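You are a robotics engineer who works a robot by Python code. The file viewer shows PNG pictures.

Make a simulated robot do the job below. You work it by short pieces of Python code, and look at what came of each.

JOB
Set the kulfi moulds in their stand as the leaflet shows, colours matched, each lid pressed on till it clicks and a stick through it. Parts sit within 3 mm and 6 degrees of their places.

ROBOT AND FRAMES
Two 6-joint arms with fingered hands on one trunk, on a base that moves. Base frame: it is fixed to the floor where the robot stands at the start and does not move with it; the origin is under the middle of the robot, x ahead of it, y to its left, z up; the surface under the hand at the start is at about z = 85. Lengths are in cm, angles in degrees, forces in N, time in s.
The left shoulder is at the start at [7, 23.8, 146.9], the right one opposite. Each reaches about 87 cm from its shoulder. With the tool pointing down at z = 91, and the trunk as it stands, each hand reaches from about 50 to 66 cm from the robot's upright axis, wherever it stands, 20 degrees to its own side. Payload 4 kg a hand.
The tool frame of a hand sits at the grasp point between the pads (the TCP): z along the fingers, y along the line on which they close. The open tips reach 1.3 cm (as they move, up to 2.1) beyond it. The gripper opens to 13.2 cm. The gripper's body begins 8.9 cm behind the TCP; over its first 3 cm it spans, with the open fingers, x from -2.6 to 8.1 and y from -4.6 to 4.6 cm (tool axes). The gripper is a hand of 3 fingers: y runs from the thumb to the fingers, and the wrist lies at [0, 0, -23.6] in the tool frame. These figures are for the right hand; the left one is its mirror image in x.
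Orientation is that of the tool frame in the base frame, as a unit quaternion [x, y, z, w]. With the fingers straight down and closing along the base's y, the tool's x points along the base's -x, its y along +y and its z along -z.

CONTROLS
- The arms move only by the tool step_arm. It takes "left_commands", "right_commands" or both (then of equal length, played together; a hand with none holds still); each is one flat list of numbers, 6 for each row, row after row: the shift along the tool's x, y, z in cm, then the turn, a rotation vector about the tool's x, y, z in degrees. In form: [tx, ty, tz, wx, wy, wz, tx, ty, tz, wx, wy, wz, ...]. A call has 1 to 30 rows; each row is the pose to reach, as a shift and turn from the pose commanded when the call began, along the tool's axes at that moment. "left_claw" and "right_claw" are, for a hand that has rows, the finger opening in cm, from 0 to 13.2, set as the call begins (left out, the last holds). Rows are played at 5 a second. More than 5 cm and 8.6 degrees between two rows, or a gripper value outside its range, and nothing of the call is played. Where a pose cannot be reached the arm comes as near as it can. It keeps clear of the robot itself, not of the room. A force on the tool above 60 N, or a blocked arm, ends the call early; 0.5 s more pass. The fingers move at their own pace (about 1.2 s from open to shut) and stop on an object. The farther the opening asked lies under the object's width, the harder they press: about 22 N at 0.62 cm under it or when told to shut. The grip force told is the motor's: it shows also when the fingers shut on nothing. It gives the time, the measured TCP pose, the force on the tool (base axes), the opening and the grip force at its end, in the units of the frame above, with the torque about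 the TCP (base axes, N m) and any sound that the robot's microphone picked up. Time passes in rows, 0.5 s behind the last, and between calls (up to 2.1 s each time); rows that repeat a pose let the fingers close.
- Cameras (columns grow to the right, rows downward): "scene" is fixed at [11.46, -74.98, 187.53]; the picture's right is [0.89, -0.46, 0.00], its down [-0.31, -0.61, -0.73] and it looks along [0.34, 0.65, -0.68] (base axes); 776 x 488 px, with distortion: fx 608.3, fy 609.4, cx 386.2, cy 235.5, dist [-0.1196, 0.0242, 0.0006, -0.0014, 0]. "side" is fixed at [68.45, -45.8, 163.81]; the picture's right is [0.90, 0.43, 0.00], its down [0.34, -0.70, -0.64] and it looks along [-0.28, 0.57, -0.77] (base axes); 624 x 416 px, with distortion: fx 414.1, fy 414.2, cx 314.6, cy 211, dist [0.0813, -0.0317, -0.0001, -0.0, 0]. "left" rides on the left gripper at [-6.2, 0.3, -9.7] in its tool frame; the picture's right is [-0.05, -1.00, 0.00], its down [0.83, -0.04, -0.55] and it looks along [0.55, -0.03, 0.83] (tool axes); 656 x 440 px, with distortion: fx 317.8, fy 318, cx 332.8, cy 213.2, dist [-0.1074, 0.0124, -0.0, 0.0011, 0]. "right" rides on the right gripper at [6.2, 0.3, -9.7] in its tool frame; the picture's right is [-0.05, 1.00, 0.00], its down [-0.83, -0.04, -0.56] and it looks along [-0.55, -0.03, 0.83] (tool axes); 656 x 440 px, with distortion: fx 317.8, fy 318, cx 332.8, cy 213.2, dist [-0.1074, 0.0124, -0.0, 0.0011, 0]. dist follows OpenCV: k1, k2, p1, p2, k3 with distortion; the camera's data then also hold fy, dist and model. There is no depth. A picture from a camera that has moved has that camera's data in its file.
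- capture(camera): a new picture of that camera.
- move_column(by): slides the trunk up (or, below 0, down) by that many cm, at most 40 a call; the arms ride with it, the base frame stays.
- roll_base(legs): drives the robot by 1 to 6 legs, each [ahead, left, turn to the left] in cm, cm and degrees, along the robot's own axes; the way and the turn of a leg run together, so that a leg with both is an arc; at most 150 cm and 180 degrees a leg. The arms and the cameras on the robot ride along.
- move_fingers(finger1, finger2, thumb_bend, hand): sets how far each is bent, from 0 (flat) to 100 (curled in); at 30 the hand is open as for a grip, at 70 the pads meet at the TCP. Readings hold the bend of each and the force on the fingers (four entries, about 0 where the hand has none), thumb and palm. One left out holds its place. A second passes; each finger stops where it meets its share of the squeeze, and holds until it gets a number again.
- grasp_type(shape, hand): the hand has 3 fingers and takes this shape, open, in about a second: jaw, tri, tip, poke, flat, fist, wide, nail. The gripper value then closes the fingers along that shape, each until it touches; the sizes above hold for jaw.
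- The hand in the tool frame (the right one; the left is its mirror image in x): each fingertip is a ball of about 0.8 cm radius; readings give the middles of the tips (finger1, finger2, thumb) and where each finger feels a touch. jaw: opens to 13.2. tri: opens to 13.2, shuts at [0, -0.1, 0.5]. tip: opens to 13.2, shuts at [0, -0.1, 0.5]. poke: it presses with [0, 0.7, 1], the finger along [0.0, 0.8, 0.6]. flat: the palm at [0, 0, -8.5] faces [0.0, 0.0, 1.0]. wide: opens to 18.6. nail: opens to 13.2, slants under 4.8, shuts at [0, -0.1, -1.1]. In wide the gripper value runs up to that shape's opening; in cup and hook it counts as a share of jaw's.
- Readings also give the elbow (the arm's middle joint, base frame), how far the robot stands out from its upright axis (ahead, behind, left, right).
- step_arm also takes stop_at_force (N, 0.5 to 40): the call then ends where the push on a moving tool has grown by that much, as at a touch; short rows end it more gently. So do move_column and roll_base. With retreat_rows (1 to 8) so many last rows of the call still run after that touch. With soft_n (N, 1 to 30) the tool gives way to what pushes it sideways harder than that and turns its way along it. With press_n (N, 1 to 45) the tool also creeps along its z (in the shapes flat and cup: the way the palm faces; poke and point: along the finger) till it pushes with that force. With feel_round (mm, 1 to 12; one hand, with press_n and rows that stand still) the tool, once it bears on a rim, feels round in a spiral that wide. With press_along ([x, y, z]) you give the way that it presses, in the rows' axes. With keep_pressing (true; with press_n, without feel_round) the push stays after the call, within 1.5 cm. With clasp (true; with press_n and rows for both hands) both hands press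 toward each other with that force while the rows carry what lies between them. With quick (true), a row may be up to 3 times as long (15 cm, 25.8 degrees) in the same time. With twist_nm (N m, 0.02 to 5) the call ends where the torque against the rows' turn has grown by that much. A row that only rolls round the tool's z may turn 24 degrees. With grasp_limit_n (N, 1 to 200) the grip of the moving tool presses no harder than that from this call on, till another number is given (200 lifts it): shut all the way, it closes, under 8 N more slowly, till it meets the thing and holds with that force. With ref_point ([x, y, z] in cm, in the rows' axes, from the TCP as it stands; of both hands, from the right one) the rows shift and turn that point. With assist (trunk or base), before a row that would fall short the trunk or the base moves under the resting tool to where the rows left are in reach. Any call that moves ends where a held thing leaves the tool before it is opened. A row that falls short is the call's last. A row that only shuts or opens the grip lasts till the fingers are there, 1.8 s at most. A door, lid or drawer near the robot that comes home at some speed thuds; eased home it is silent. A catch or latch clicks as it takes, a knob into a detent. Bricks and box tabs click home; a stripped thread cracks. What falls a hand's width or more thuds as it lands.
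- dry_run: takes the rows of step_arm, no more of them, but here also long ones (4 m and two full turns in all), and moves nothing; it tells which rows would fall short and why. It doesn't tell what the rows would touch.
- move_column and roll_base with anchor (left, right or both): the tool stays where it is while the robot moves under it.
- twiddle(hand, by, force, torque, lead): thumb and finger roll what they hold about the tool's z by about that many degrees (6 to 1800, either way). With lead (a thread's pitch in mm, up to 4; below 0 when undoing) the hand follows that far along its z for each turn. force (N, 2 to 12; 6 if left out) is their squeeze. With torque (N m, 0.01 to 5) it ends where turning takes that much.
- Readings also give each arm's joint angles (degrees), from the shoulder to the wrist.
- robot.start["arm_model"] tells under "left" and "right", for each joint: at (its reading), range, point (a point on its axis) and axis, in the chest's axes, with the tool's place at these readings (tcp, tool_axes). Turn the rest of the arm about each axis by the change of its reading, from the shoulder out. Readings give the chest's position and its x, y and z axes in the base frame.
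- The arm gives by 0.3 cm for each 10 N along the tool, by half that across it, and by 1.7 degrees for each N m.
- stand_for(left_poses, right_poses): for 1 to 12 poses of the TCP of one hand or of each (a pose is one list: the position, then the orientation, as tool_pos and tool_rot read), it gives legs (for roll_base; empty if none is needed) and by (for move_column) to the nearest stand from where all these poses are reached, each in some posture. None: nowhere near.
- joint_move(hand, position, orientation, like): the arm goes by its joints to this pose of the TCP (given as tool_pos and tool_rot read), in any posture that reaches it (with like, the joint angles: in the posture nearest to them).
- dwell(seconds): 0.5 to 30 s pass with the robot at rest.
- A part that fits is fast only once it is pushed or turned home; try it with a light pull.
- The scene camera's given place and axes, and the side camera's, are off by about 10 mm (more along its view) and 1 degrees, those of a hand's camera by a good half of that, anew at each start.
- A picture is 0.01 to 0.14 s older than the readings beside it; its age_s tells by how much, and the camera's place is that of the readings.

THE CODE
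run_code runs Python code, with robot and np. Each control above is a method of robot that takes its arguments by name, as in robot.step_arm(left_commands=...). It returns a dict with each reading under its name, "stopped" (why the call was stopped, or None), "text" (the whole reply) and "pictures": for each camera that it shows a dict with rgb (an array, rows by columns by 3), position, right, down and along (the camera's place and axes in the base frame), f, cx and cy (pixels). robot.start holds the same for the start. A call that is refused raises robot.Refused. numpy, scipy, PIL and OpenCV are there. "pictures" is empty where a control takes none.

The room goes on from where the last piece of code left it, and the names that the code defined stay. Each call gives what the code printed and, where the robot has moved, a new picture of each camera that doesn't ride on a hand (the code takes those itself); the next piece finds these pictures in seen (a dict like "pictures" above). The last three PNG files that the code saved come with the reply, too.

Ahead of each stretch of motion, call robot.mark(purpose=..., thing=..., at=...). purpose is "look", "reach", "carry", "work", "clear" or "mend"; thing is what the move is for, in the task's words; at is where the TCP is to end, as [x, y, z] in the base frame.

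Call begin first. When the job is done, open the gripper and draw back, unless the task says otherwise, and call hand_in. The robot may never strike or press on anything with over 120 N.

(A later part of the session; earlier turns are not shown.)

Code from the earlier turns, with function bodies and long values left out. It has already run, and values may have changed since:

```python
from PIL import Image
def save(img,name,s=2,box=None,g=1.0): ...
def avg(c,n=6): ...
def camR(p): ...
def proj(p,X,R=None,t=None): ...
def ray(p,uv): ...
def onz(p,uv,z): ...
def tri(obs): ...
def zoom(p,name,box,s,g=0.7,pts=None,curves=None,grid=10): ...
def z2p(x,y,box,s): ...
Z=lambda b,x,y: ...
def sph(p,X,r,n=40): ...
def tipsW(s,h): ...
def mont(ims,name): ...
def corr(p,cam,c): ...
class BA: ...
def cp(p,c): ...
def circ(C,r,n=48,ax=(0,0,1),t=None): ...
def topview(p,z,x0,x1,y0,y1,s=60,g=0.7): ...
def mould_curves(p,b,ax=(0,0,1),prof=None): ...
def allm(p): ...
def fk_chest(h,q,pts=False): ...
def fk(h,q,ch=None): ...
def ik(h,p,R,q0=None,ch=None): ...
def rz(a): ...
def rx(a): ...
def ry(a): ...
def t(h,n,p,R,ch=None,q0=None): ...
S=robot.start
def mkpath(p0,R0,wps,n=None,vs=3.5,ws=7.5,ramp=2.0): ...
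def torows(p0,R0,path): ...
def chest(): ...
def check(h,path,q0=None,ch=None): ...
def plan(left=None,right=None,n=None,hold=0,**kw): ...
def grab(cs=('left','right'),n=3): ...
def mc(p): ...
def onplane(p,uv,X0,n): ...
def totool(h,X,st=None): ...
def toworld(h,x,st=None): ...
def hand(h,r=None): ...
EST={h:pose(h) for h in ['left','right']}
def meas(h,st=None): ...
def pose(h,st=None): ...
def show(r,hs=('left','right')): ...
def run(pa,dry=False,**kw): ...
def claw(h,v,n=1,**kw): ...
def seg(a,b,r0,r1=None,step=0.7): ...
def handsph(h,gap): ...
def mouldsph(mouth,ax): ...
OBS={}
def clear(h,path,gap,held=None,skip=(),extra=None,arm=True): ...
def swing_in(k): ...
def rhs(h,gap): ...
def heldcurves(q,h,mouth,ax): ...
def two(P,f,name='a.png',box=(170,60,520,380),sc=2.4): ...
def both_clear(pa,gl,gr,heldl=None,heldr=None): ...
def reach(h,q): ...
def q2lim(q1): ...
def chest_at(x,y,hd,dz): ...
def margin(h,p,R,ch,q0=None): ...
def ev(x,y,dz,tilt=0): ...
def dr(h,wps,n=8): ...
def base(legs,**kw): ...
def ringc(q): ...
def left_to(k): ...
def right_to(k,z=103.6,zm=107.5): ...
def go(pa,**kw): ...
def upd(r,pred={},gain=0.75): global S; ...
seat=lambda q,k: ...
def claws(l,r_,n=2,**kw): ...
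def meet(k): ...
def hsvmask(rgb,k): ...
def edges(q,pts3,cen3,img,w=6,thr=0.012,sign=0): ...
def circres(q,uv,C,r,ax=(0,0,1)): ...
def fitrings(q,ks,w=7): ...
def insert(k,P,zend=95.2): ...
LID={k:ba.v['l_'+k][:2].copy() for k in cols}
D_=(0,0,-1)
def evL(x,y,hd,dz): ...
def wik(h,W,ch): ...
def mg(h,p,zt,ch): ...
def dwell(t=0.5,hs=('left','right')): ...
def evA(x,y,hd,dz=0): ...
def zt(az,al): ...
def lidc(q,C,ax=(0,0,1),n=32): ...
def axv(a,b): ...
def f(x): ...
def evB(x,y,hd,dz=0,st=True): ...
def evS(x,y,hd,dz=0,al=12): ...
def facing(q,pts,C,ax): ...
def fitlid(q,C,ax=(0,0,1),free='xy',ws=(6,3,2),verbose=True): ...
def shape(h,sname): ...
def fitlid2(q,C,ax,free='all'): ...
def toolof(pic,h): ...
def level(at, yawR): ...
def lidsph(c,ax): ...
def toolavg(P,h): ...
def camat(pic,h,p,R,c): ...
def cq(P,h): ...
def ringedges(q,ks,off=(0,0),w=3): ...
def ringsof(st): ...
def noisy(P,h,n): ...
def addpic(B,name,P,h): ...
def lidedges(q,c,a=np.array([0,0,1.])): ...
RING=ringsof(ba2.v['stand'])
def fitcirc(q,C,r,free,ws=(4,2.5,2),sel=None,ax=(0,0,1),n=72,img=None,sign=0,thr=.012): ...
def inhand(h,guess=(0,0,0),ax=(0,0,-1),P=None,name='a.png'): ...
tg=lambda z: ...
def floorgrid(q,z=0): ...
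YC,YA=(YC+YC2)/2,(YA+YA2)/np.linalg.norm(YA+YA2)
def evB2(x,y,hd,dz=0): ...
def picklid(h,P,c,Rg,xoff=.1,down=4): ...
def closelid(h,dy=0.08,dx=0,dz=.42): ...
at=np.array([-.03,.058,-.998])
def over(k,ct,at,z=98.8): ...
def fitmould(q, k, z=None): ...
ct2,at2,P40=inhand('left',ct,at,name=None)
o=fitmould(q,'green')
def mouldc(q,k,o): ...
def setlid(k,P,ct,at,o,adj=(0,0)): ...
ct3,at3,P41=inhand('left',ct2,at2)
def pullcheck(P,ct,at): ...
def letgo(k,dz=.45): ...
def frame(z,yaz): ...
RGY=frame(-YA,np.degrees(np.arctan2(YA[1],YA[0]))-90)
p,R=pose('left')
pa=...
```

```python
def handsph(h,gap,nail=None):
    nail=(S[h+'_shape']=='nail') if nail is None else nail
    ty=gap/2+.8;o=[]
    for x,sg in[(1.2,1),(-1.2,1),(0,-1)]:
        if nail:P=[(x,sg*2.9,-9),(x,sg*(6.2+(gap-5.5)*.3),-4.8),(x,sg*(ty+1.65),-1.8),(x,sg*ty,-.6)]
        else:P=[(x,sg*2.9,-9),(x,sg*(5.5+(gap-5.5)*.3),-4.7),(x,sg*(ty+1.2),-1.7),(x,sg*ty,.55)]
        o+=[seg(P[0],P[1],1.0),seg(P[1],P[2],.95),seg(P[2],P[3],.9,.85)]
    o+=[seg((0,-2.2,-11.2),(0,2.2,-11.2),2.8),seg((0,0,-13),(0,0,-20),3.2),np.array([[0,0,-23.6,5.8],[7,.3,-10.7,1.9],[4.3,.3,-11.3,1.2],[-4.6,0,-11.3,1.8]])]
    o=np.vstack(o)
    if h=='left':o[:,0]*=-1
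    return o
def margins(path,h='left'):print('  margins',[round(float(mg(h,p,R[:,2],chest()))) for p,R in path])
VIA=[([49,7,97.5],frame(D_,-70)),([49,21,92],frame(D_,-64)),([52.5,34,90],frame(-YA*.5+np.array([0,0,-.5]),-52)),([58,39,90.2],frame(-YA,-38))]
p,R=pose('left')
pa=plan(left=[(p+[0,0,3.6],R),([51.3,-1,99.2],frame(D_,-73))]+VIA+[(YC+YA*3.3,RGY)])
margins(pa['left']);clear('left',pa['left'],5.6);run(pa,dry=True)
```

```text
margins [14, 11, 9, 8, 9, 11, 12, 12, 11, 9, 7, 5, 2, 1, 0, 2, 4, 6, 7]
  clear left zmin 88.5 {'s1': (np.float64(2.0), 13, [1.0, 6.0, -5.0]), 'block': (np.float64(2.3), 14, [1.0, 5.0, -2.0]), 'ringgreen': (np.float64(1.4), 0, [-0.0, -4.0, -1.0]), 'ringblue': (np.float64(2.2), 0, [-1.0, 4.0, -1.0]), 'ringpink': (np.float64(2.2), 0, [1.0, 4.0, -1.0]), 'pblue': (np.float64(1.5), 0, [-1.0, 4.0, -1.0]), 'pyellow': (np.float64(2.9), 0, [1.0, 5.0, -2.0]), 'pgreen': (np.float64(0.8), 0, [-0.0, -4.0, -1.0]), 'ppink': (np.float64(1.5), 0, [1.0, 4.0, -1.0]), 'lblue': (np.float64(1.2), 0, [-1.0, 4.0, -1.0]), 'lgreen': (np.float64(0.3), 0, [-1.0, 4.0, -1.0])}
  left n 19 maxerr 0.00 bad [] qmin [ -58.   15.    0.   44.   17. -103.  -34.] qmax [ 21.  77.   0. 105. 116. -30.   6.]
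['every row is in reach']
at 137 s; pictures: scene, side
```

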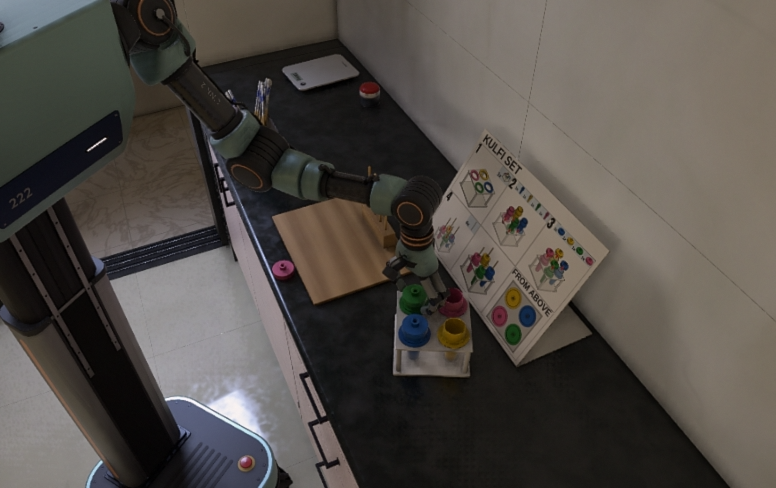

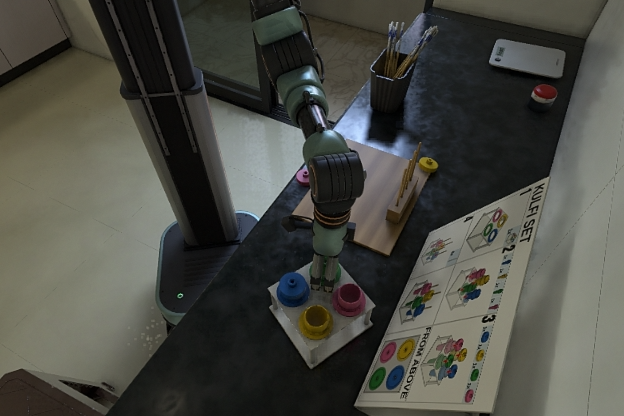

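```python
VIA=[([48.8,7,97],frame(D_,-70)),([48.5,21,91],frame(D_,-66)),([52,34,89.5],frame(D_,-56)),([58,39.3,90.3],frame(-YA*.7+np.array([0,0,-.3]),-40))]
pa=plan(left=[(p+[0,0,3.6],R),([51.3,-1,99.2],frame(D_,-73))]+VIA+[(YC+YA*3.7,RGY)],vs=2.8,ws=6)
OBS['ylid']=lidsph(YC,YA)
margins(pa['left']);clear('left',pa['left'],5.6)
robot.mark(purpose='reach',thing='yellow lid',at=YC.tolist())
r=go(pa)
P43=grab(['left']);q=cq(P43,'left')
c,a=fitlid2(q,YC,YA);p,R=toolavg(P43,'left');print(p,(c-p)@R,a@R)
zoom(q,'a.png',(100,20,560,340),3,curves=lidc(q,c,a),grid=50)
```

```text
margins [14, 12, 9, 8, 8, 8, 10, 12, 12, 12, 12, 11, 10, 8, 7, 5, 4, 2, 1, 0, 1, 3, 5, 6, 7]
  clear left zmin 88.9 {'s1': (np.float64(2.6), 18, [1.0, 6.0, -5.0]), 'block': (np.float64(2.3), 18, [1.0, 5.0, -2.0]), 'ringgreen': (np.float64(1.4), 0, [-0.0, -4.0, -1.0]), 'ringblue': (np.float64(2.1), 0, [-1.0, 4.0, -1.0]), 'ringpink': (np.float64(2.1), 0, [1.0, 4.0, -1.0]), 'pblue': (np.float64(1.5), 0, [-1.0, 4.0, -1.0]), 'pyellow': (np.float64(2.9), 0, [1.0, 5.0, -2.0]), 'pgreen': (np.float64(0.8), 0, [-0.0, -4.0, -1.0]), 'ppink': (np.float64(1.4), 0, [1.0, 4.0, -1.0]), 'lblue': (np.float64(1.1), 0, [-1.0, 4.0, -1.0]), 'lgreen': (np.float64(0.2), 0, [-1.0, 4.0, -1.0]), 'ylid': (np.float64(1.8), 22, [1.0, 4.0, -1.0])}
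t 142.2 stopped None
  left [62.18 38.64 89.32] est [62.11 38.63 89.34] z [-0.132, -0.202, -0.97] F [-0.2, -0.1, -0.1] T [0.01, -0.04, -0.02] gap 5.67 grip 0.0 q [-21.  60.   0.  45.  99. -62. -32.]
  lid [61.5  37.95 85.79] [0.117, 0.211, 0.97] n 138 med 0.14
[62.14 38.66 89.43] [-0.03 -0.15  3.76] [ 0.   -0.02 -1.  ]
at 142 s; pictures: scene, side, a.png
```

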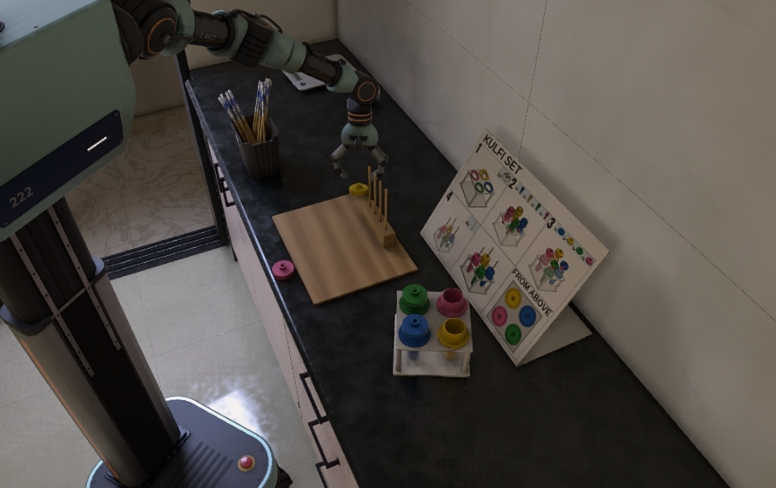

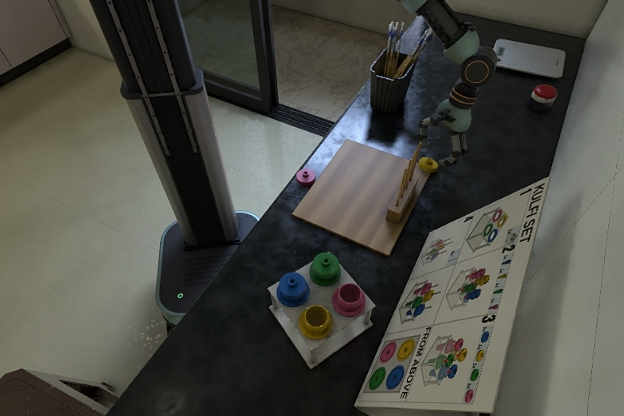

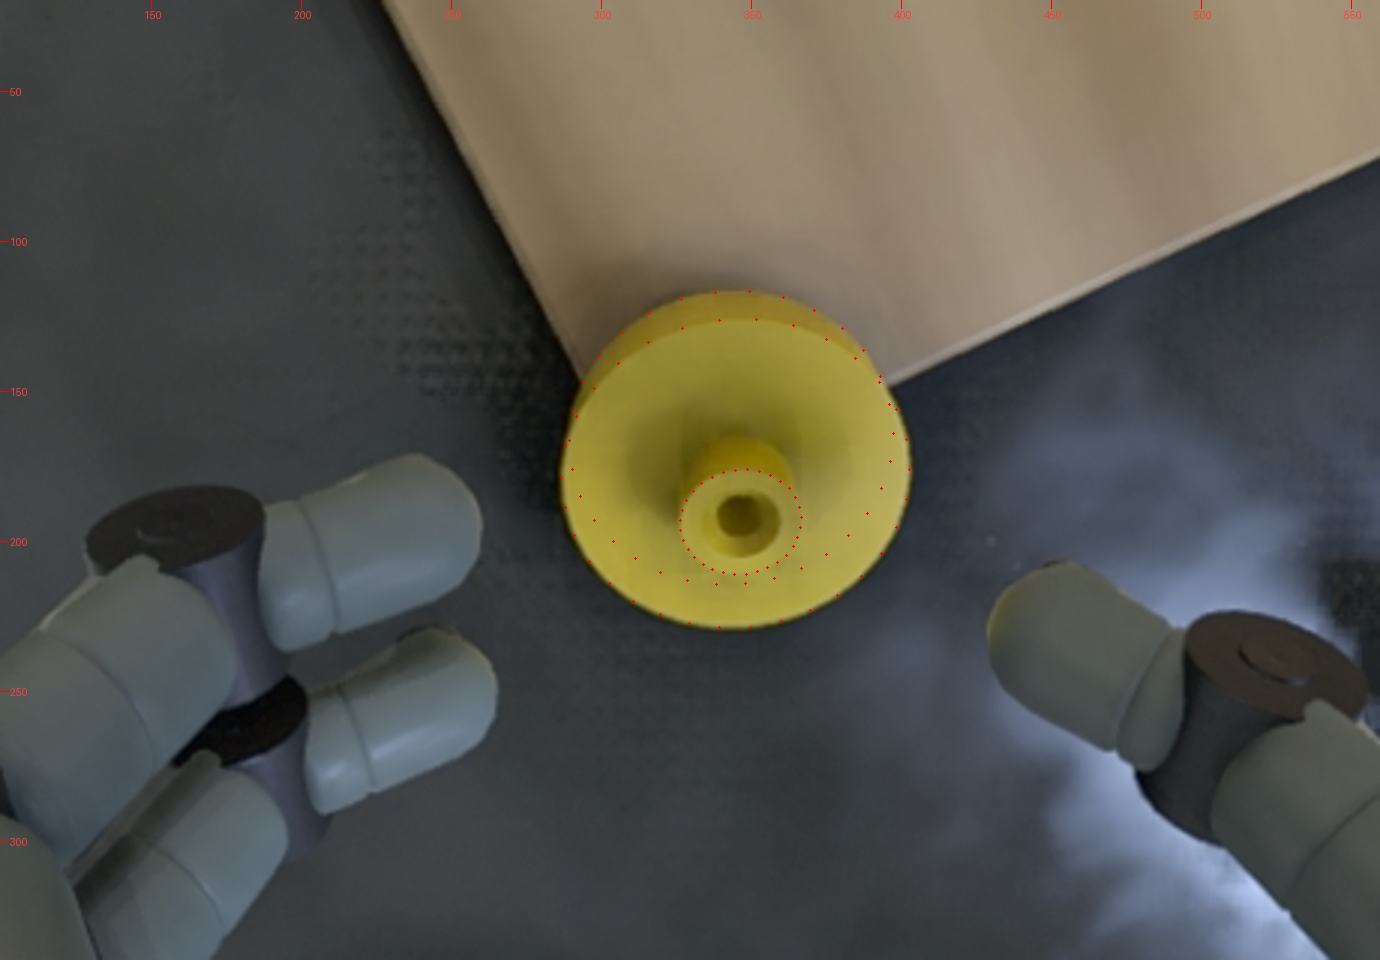

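```python
EST['left']=(p,R);Rg=frame(-a,np.degrees(np.arctan2(R[1,1],R[0,1])))
at0=lambda d:np.array(c)-Rg@np.array([0.0,-.03,d])
r=go(plan(left=[(at0(2),Rg),(at0(-.2),Rg)],vs=.5,ramp=1),stop_at_force=2.5,left_claw=5.3);hand('left')
ct,at,P44=inhand('left',(0,0,-.2))
```

```text
t 144.5 stopped None
  left [61.66 37.77 85.43] est [61.62 37.8  85.47] z [-0.115, -0.211, -0.971] F [-0.1, 0.1, 0.7] T [-0.02, 0.02, 0.0] gap 5.33 grip 0.0 q [-10.  54.   0.  34.  91. -62. -38.]
  tips [[-1.24, 3.38, -0.73], [1.17, 3.43, -0.68], [0.02, -3.43, -0.86]] ff [0.0, 0.0, 0.0, 0.0, 0.0, 0.1] {}
  lid [61.5  37.97 85.71] [0.115, 0.213, 0.97] n 134 med 0.15
  lid in tool [ 0.05 -0.18 -0.23] [0.001, -0.0, -1.0]
at 144 s; pictures: scene, side, a.png
```

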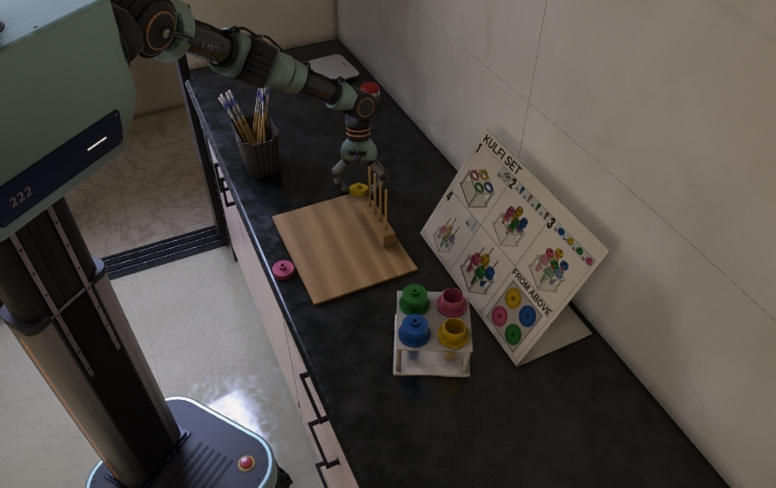

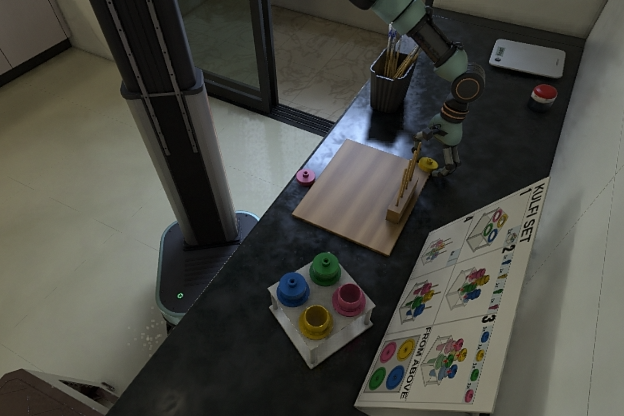

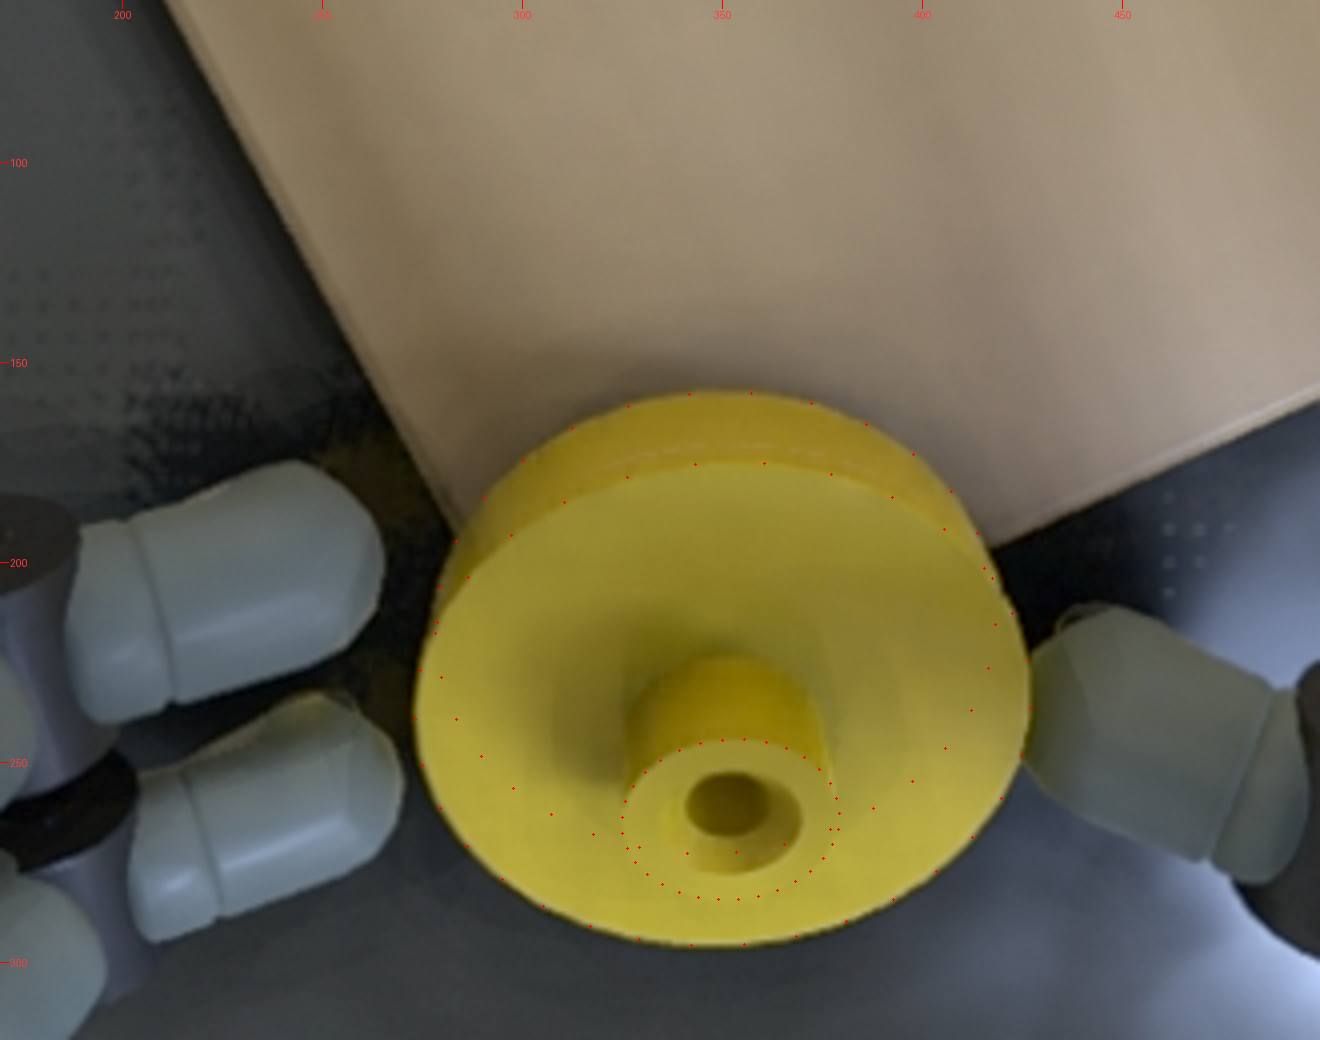

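```python
r=closelid('left',dy=-.05,dz=.27)
assert r['stopped'] is None and 3.9<r['left_finger_gap']<4.7
robot.mark(purpose='carry',thing='yellow lid',at=[*map(float,RING['yellow']),95.0])
p,R=pose('left')
r=go({'left':[(p+YA*dz,R) for dz in(.5,1.1,1.7)]});hand('left')
ct,at,P45=inhand('left',(0,-.15,-.5))
```

```text
t 146.8 stopped None
  left [61.54 37.75 85.32] est [61.54 37.75 85.29] z [-0.115, -0.211, -0.971] F [-0.6, -0.1, 1.7] T [0.04, -0.03, -0.04] gap 4.02 grip 5.8 q [ -9.  53.   0.  33.  90. -62. -38.]
  extra {'left_mean force': [-0.18, 0.01, 1.56], 'right_mean force': [0.05, 0.11, 0.28]}
  tips [[-1.2, 2.79, -1.04], [1.26, 2.72, -1.09], [-0.03, -3.12, -1.2]] ff [3.3, 3.5, 0.0, 0.0, 6.5, 0.0] {'left_touch': [[-1.04, 2.25, -1.07], [0.91, 2.05, -1.1], [-0.04, -2.48, -1.24]]}
t 147.8 stopped None
  left [61.67 38.07 86.89] est [61.69 38.08 86.9 ] z [-0.114, -0.209, -0.971] F [0.4, 0.2, 0.0] T [-0.05, -0.02, 0.02] gap 3.99 grip 6.5 q [-15.  56.   0.  40.  94. -61. -35.]
  tips [[-1.2, 2.79, -1.04], [1.26, 2.72, -1.09], [-0.03, -3.12, -1.2]] ff [3.1, 3.5, 0.1, 0.0, 6.5, 0.1] {'left_touch': [[-1.02, 2.17, -1.07], [0.99, 2.06, -1.17], [-0.1, -2.47, -1.16]]}
  lid [61.65 38.27 87.31] [0.143, 0.209, 0.968] n 123 med 0.16
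  lid in tool [ 0.01 -0.15 -0.45] [0.013, 0.026, -1.0]
at 148 s; pictures: scene, side, a.png
```

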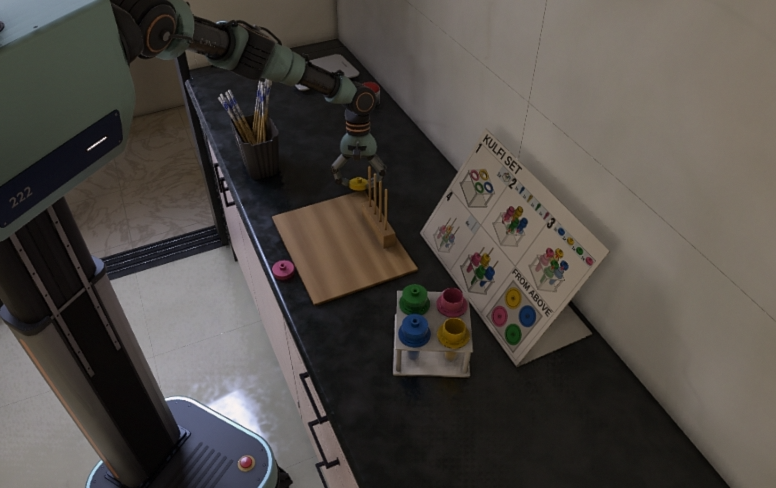

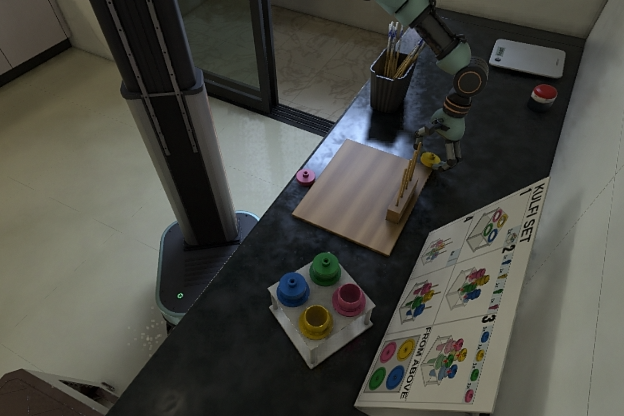

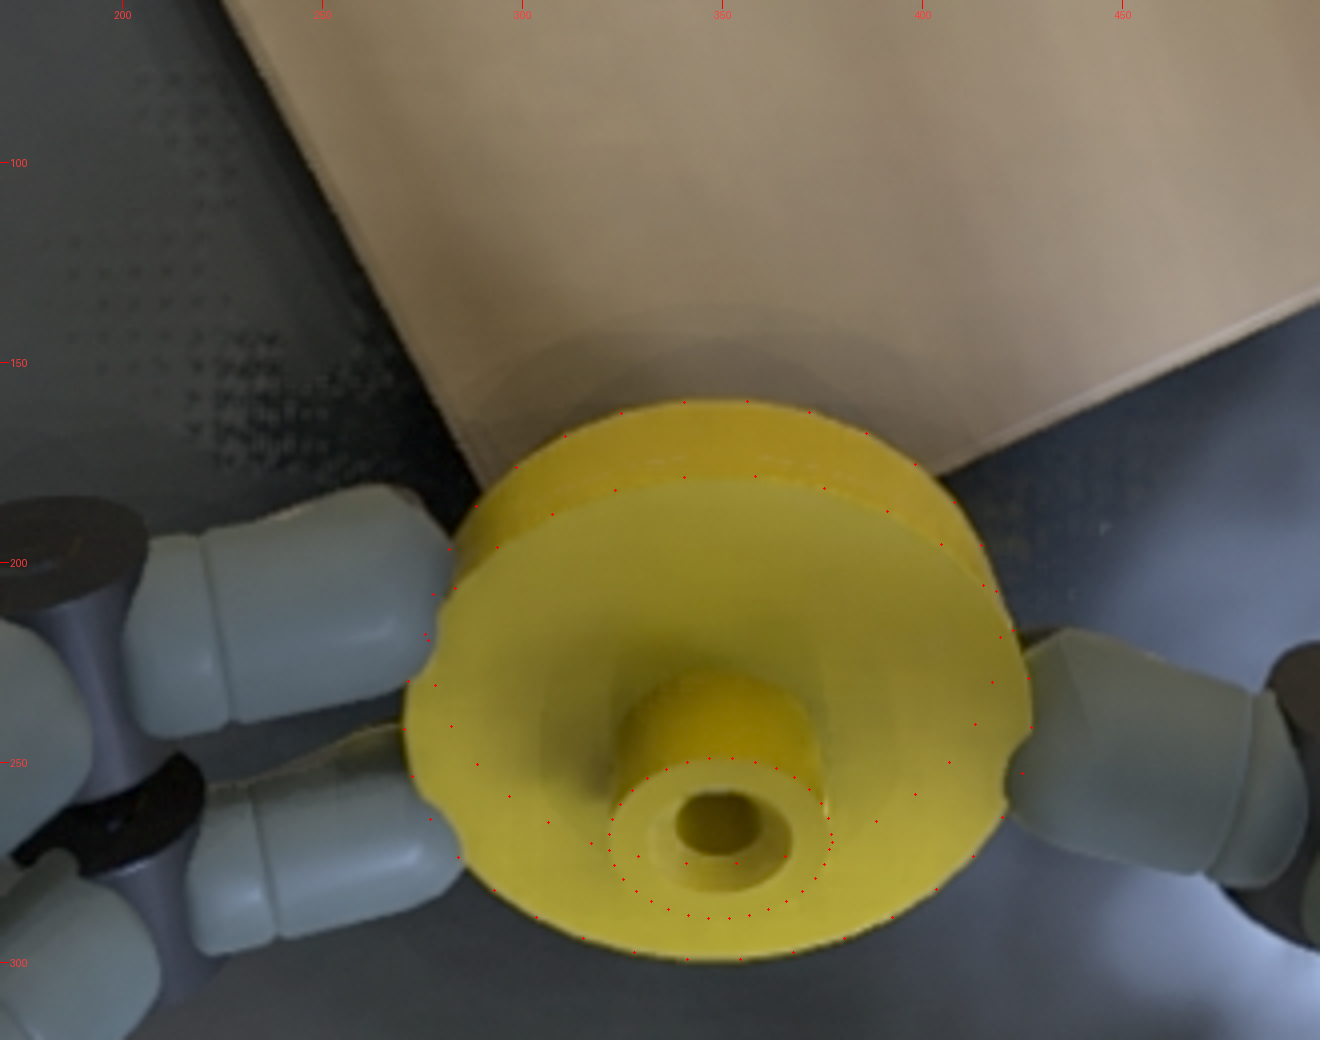

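```python
OBS.pop('ylid',None)
print(pose('left'), ct, at)
print(LID)
OBS['plid']=lidsph([*np.array(LID['pink'])[:2],85.06],(0,0,1))
W=[([59.5,39.3,89.3],frame(-YA*.7+[0,0,-.3],-38)),([52,34,89.5],frame(D_,-56)),([48.5,21,91],frame(D_,-66)),([48.8,7,97],frame(D_,-70)),([51.3,-3,100],frame(D_,-73)),over('yellow',ct,at,z=99.6)]
W=[(np.array(p,float),R) for p,R in W]
pa=plan(left=W,vs=2.8,ws=6)
print(len(pa['left']))
margins(pa['left'])
clear('left',pa['left'],4.0,held=lidsph(ct,at))
run(pa,dry=True)
Q=grab(['scene','side','left'])
mont([[Image.fromarray(Q['scene']['rgb']),Image.fromarray(Q['side']['rgb'])],[Image.fromarray(Q['left']['rgb'])]],'a.png')
```

```text
(array([61.69, 38.08, 86.9 ]), array([[ 0.5 ,  0.86, -0.11],
       [ 0.83, -0.51, -0.21],
       [-0.24,  0.01, -0.97]])) [ 0.01 -0.15 -0.45] [ 0.01  0.03 -1.  ]
{'green': array([46.69, 42.01]), 'blue': array([ 35.1 , -14.08]), 'pink': array([34.36, 20.65]), 'yellow': array([61.65, 38.  ])}
27
  margins [7, 6, 4, 3, 2, 1, 3, 4, 5, 7, 9, 10, 11, 12, 12, 12, 11, 9, 7, 7, 7, 8, 9, 11, 12, 10, 8]
  clear left zmin 86.6 {'block': (np.float64(2.9), 6, [1.0, 4.0, -2.0]), 'pyellow': (np.float64(2.7), 26, [-0.0, -3.0, -1.0]), 'lgreen': (np.float64(2.0), 23, [-0.0, -3.0, -1.0])}
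  left n 27 maxerr 0.00 bad [] qmin [ -55.    6.    0.   45.    4. -105.  -33.] qmax [ 44.  74.   0. 104. 102. -34.   4.]
['every row is in reach']
at 148 s; pictures: scene, side, a.png
```

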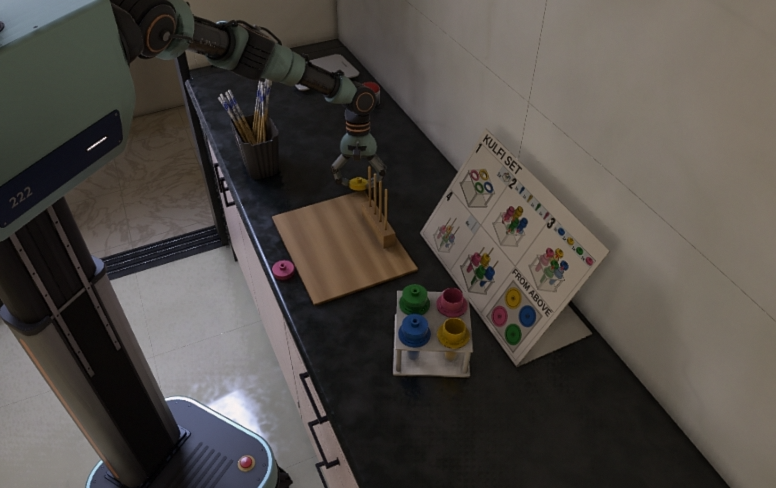

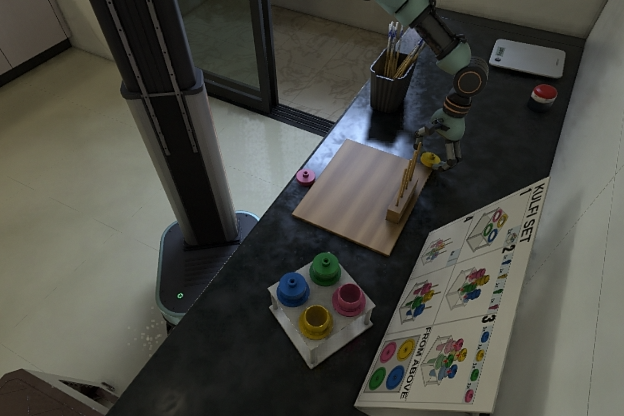

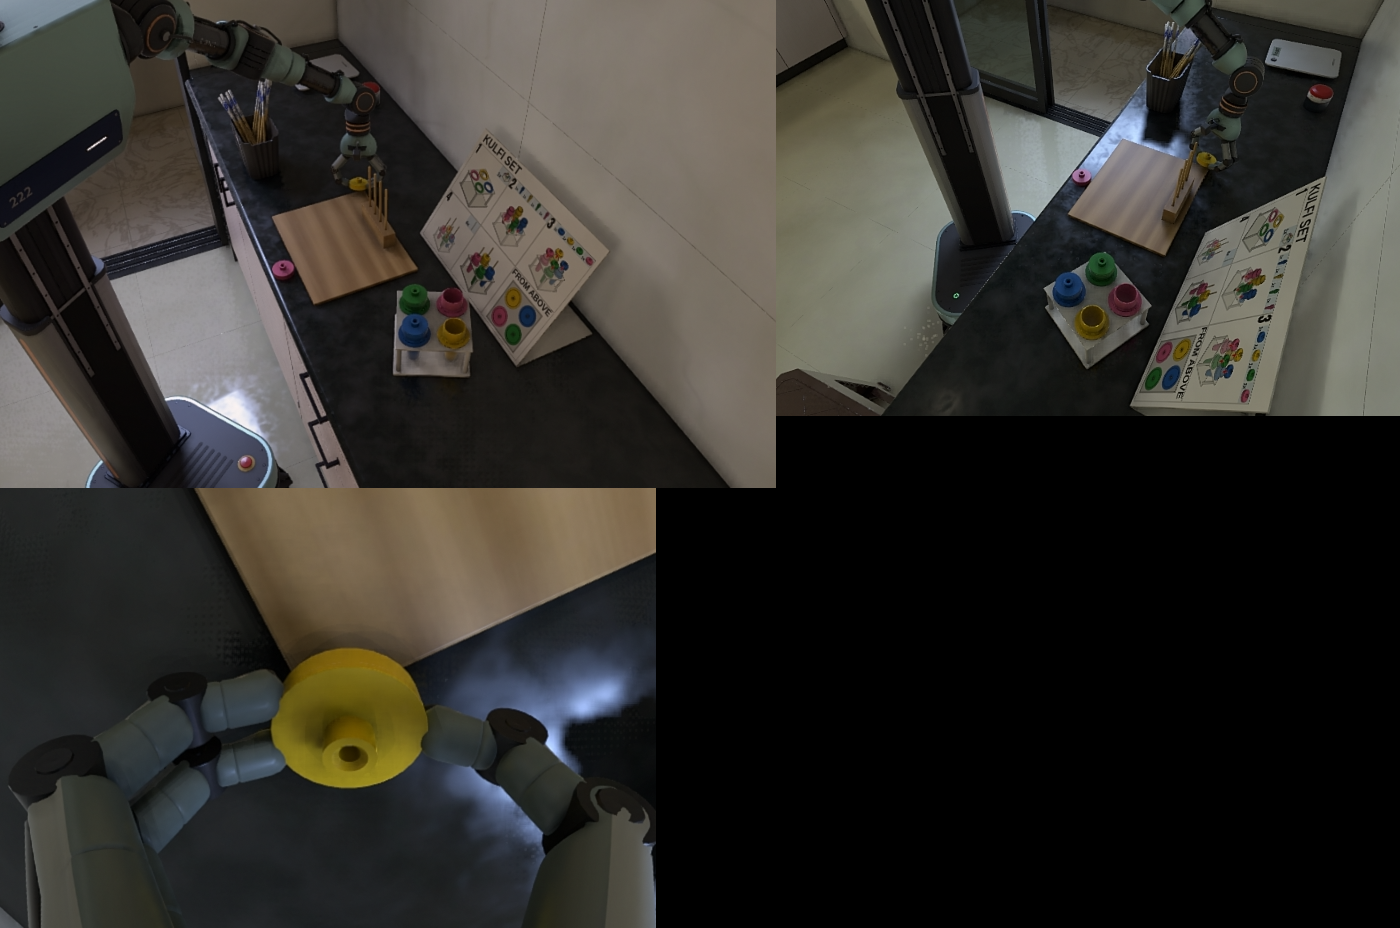

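```python
W[-1]=over('yellow',ct,at,z=98.9)
W.insert(-1,(np.array([53.4,-10.5,100.2]),frame(D_,-74)))
pa=plan(left=W,vs=2.8,ws=6)
print(len(pa['left']));margins(pa['left']);clear('left',pa['left'],4.0,held=lidsph(ct,at))
robot.mark(purpose='carry',thing='yellow lid',at=W[-1][0].tolist())
r=go(pa,stop_at_force=None) if False else go(pa)
print(r['stopped'])
ct,at,P46=inhand('left',ct,at,name=None)
q=cq(P46,'left');o=fitmould(q,'yellow')
p,R=toolavg(P46,'left')
zoom(q,'a.png',(150,40,520,340),3.5,curves=mouldc(q,'yellow',o)+lidc(q,p+R@ct,R@at),grid=50)
```

```text
27
  margins [7, 6, 4, 3, 2, 1, 3, 4, 5, 7, 9, 10, 11, 12, 12, 12, 11, 9, 7, 7, 7, 8, 9, 11, 12, 9, 8]
  clear left zmin 86.6 {'block': (np.float64(2.9), 6, [1.0, 4.0, -2.0]), 'pyellow': (np.float64(2.0), 26, [-0.0, -3.0, -1.0]), 'lgreen': (np.float64(2.4), 23, [-0.0, -3.0, -1.0])}
t 154.3 stopped None
  left [ 55.39 -17.35  98.72] est [ 55.4  -17.39  98.65] z [0.025, -0.023, -0.999] F [0.3, 0.3, 0.4] T [-0.03, -0.03, 0.0] gap 3.92 grip 6.2 q [ 42.   7.   0.  48.   5. -88. -24.]
None
  lid [ 55.41 -17.18  99.11] [-0.04, -0.005, 0.999] n 131 med 0.19
  lid in tool [ 0.06 -0.17 -0.4 ] [-0.022, 0.023, -0.999]
  stand off [0.12 0.26 0.06] {'green': 14, 'blue': 18, 'pink': 11, 'yellow': 31} med 0.17
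at 154 s; pictures: scene, side, a.png
```

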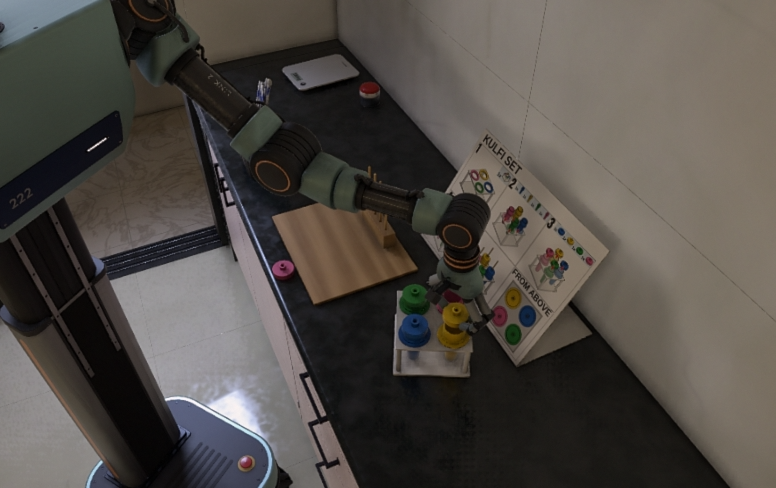

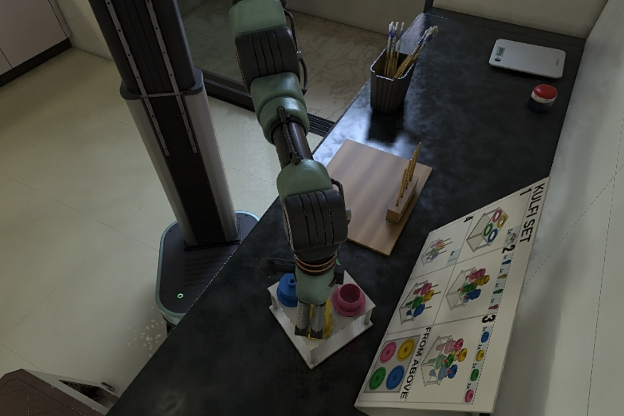

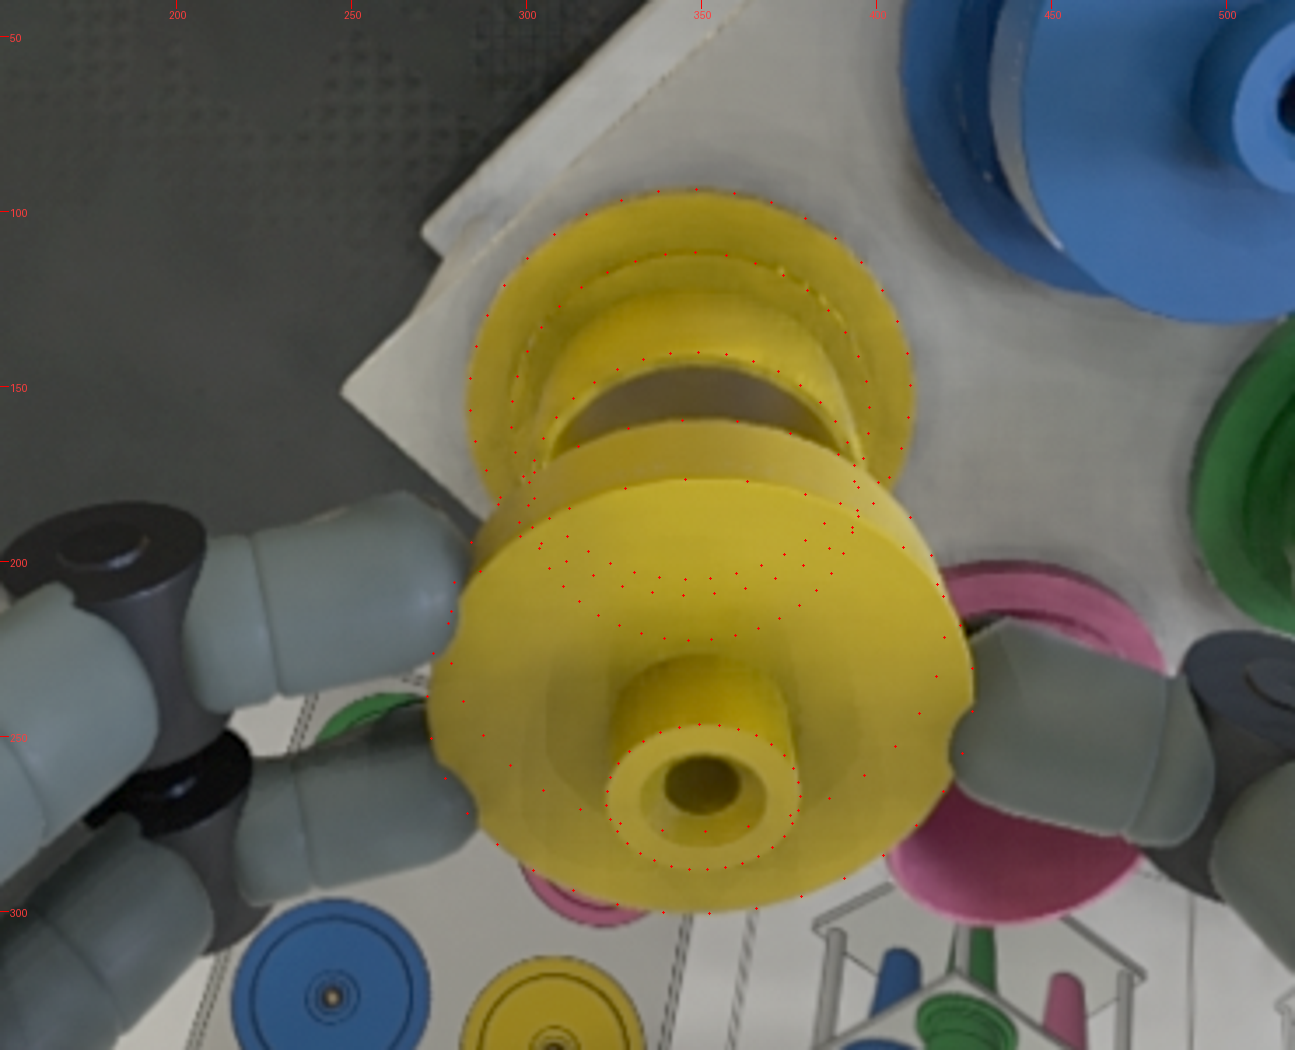

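```python
at=np.array([-0.008,0.024,-1]);at/=np.linalg.norm(at);ct=np.array([0.045,-0.165,-0.42])
robot.mark(purpose='work',thing='yellow lid',at=[55.37,-17.2,95.0])
r=setlid('yellow',P46,ct,at,o)
print(r['text'][:600])
ct2,at2,P47=inhand('left',ct,at)
```

```text
t 157.6 stopped stopped in row 14 (left hand): the force on the tool changed by as much as was asked; the commanded pose now lies on the row's line, as far along as the tool got
  left [ 55.55 -17.53  94.91] est [ 55.55 -17.53  94.91] z [-0.0, -0.028, -1.0] F [0.4, 0.4, 2.6] T [0.01, 0.0, 0.01] gap 4.01 grip 6.2 q [ 46.   7.   0.  34.   6. -79. -25.]
  extra {'heard': 'snap', 'stopped in row 14 (left hand)': "the force on the tool changed by as much as was asked; the commanded pose now lies on the row's line, as far along as the tool got"}
  tips [[-1.17, 2.69, -0.98], [1.17, 2.7, -1.24], [0.02, -3.21, -1.2]] ff [2.8, 3.5, 0.0, 0.0, 6.3, 0.0] {'left_touch': [[-0.97, 2.05, -1.13], [1.03, 2.05, -1.23], [-0.09, -2.52, -1.23]]}
t: 157.6
left_tool_pos: [55.55, -17.53, 94.91]
left_tool_rot: [0.991, 0.135, -0.002, 0.014]
left_ft_force: [0.4, 0.4, 2.6]
left_ft_torque: [0.01, 0.0, 0.01]
left_finger_gap: 4.01
left_grasp_force: 6.2
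left_shape: nail
left_bend: [62.0, 63.0, 42.0]
left_finger forces: [2.8, 3.5, 0.0, 0.0, 6.3, 0.0]
left_fingertips: [[-1.17, 2.69, -0.98], [1.17, 2.7, -1.24], [0.02, -3.21, -1.2]]
left_touch: [[-0.97, 2.05, -1.13], [1.03, 2.05, -1.23], [-0.09, -2.52, -1.23]]
left_joint angles: [46.4, 6.7, 0.0, 33.6, 5.8, -78.8, -24.9]
left_elbow: [35.77, 6.8, 126.95]
right_tool_pos: [-8.71, -43.61, 101.95]
right_t
  lid [ 55.5  -17.26  95.42] [0.003, -0.004, 1.0] n 130 med 0.17
  lid in tool [ 0.03 -0.2  -0.53] [-0.006, 0.032, -0.999]
at 158 s; pictures: scene, side, a.png
```

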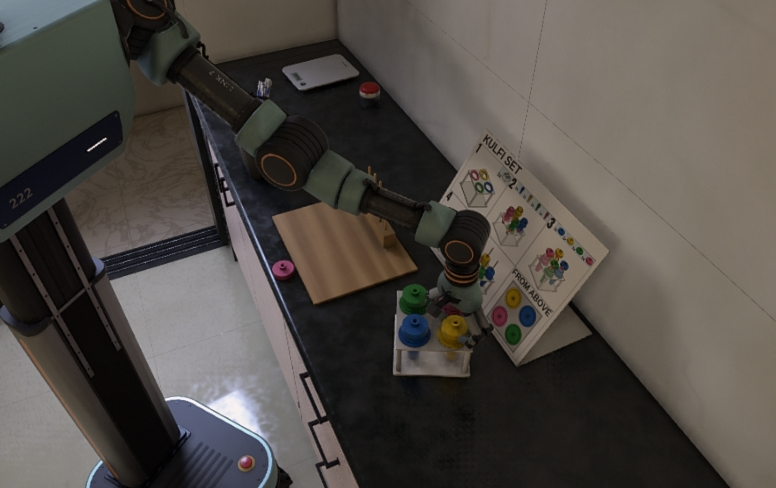

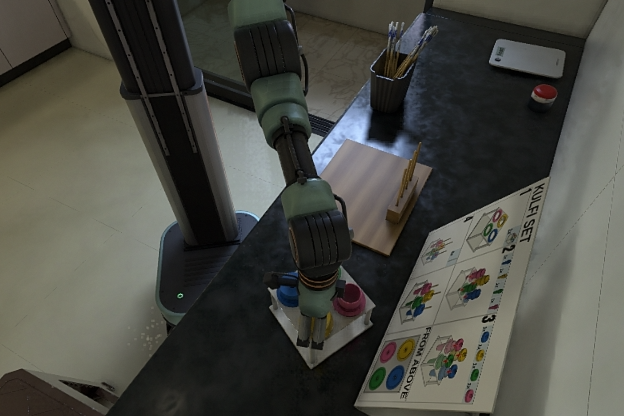

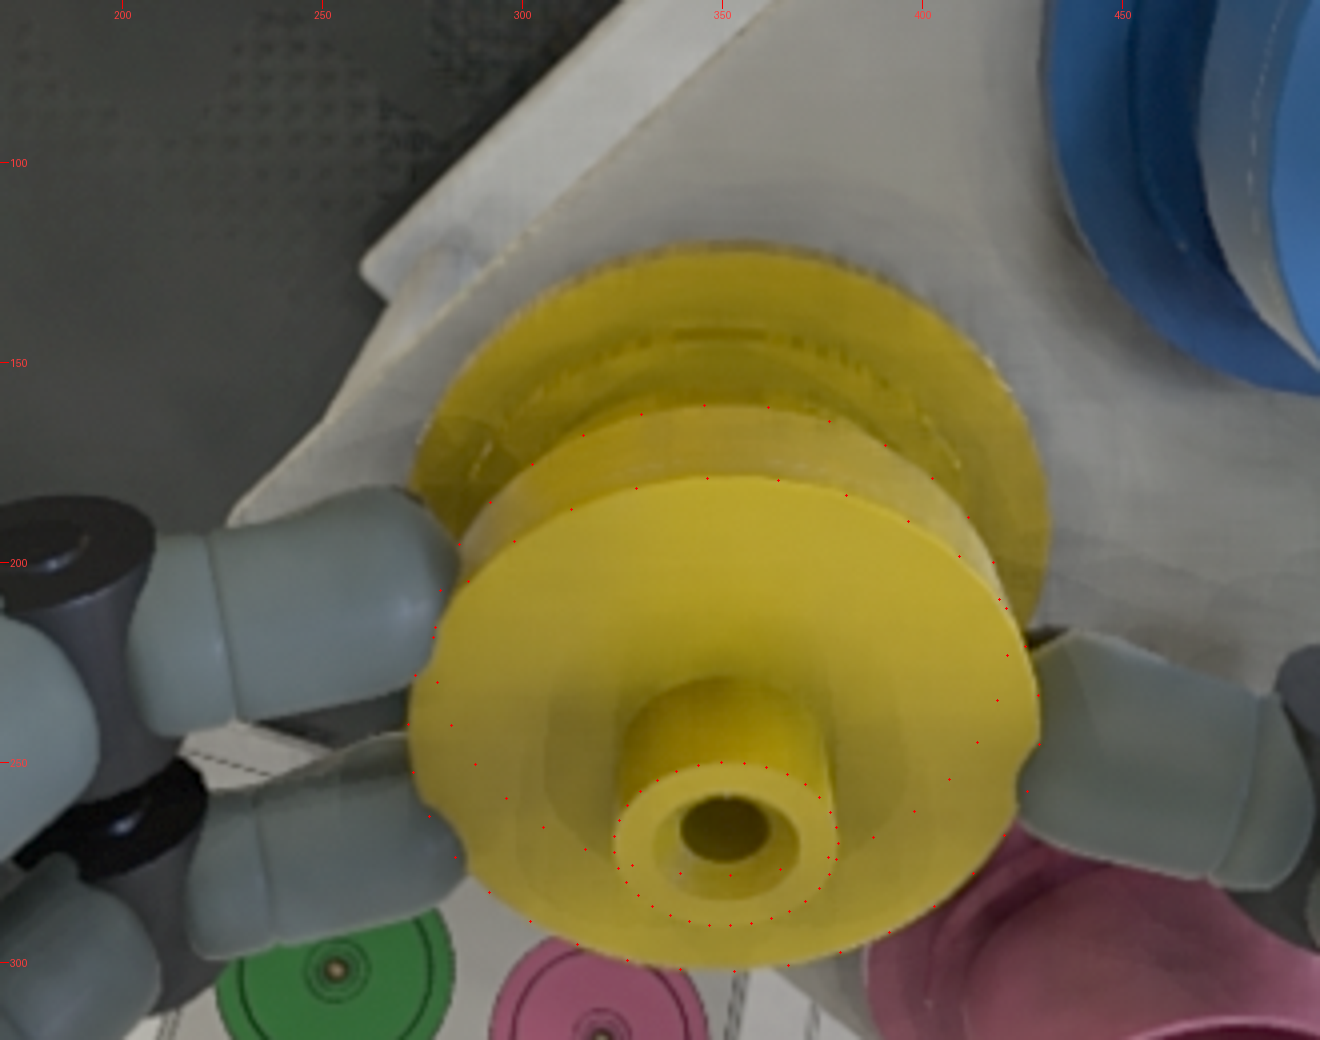

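```python
p,R,P48=pullcheck(P47,ct2,at2)
```

```text
t 159.0 stopped None
  left [ 55.49 -17.5   95.56] est [ 55.51 -17.51  95.52] z [-0.0, -0.028, -1.0] F [-0.4, -1.0, -0.3] T [-0.01, -0.01, -0.01] gap 3.94 grip 4.3 q [ 45.   7.   0.  36.   6. -81. -25.]
at 159 s; pictures: scene, side, a.png
```

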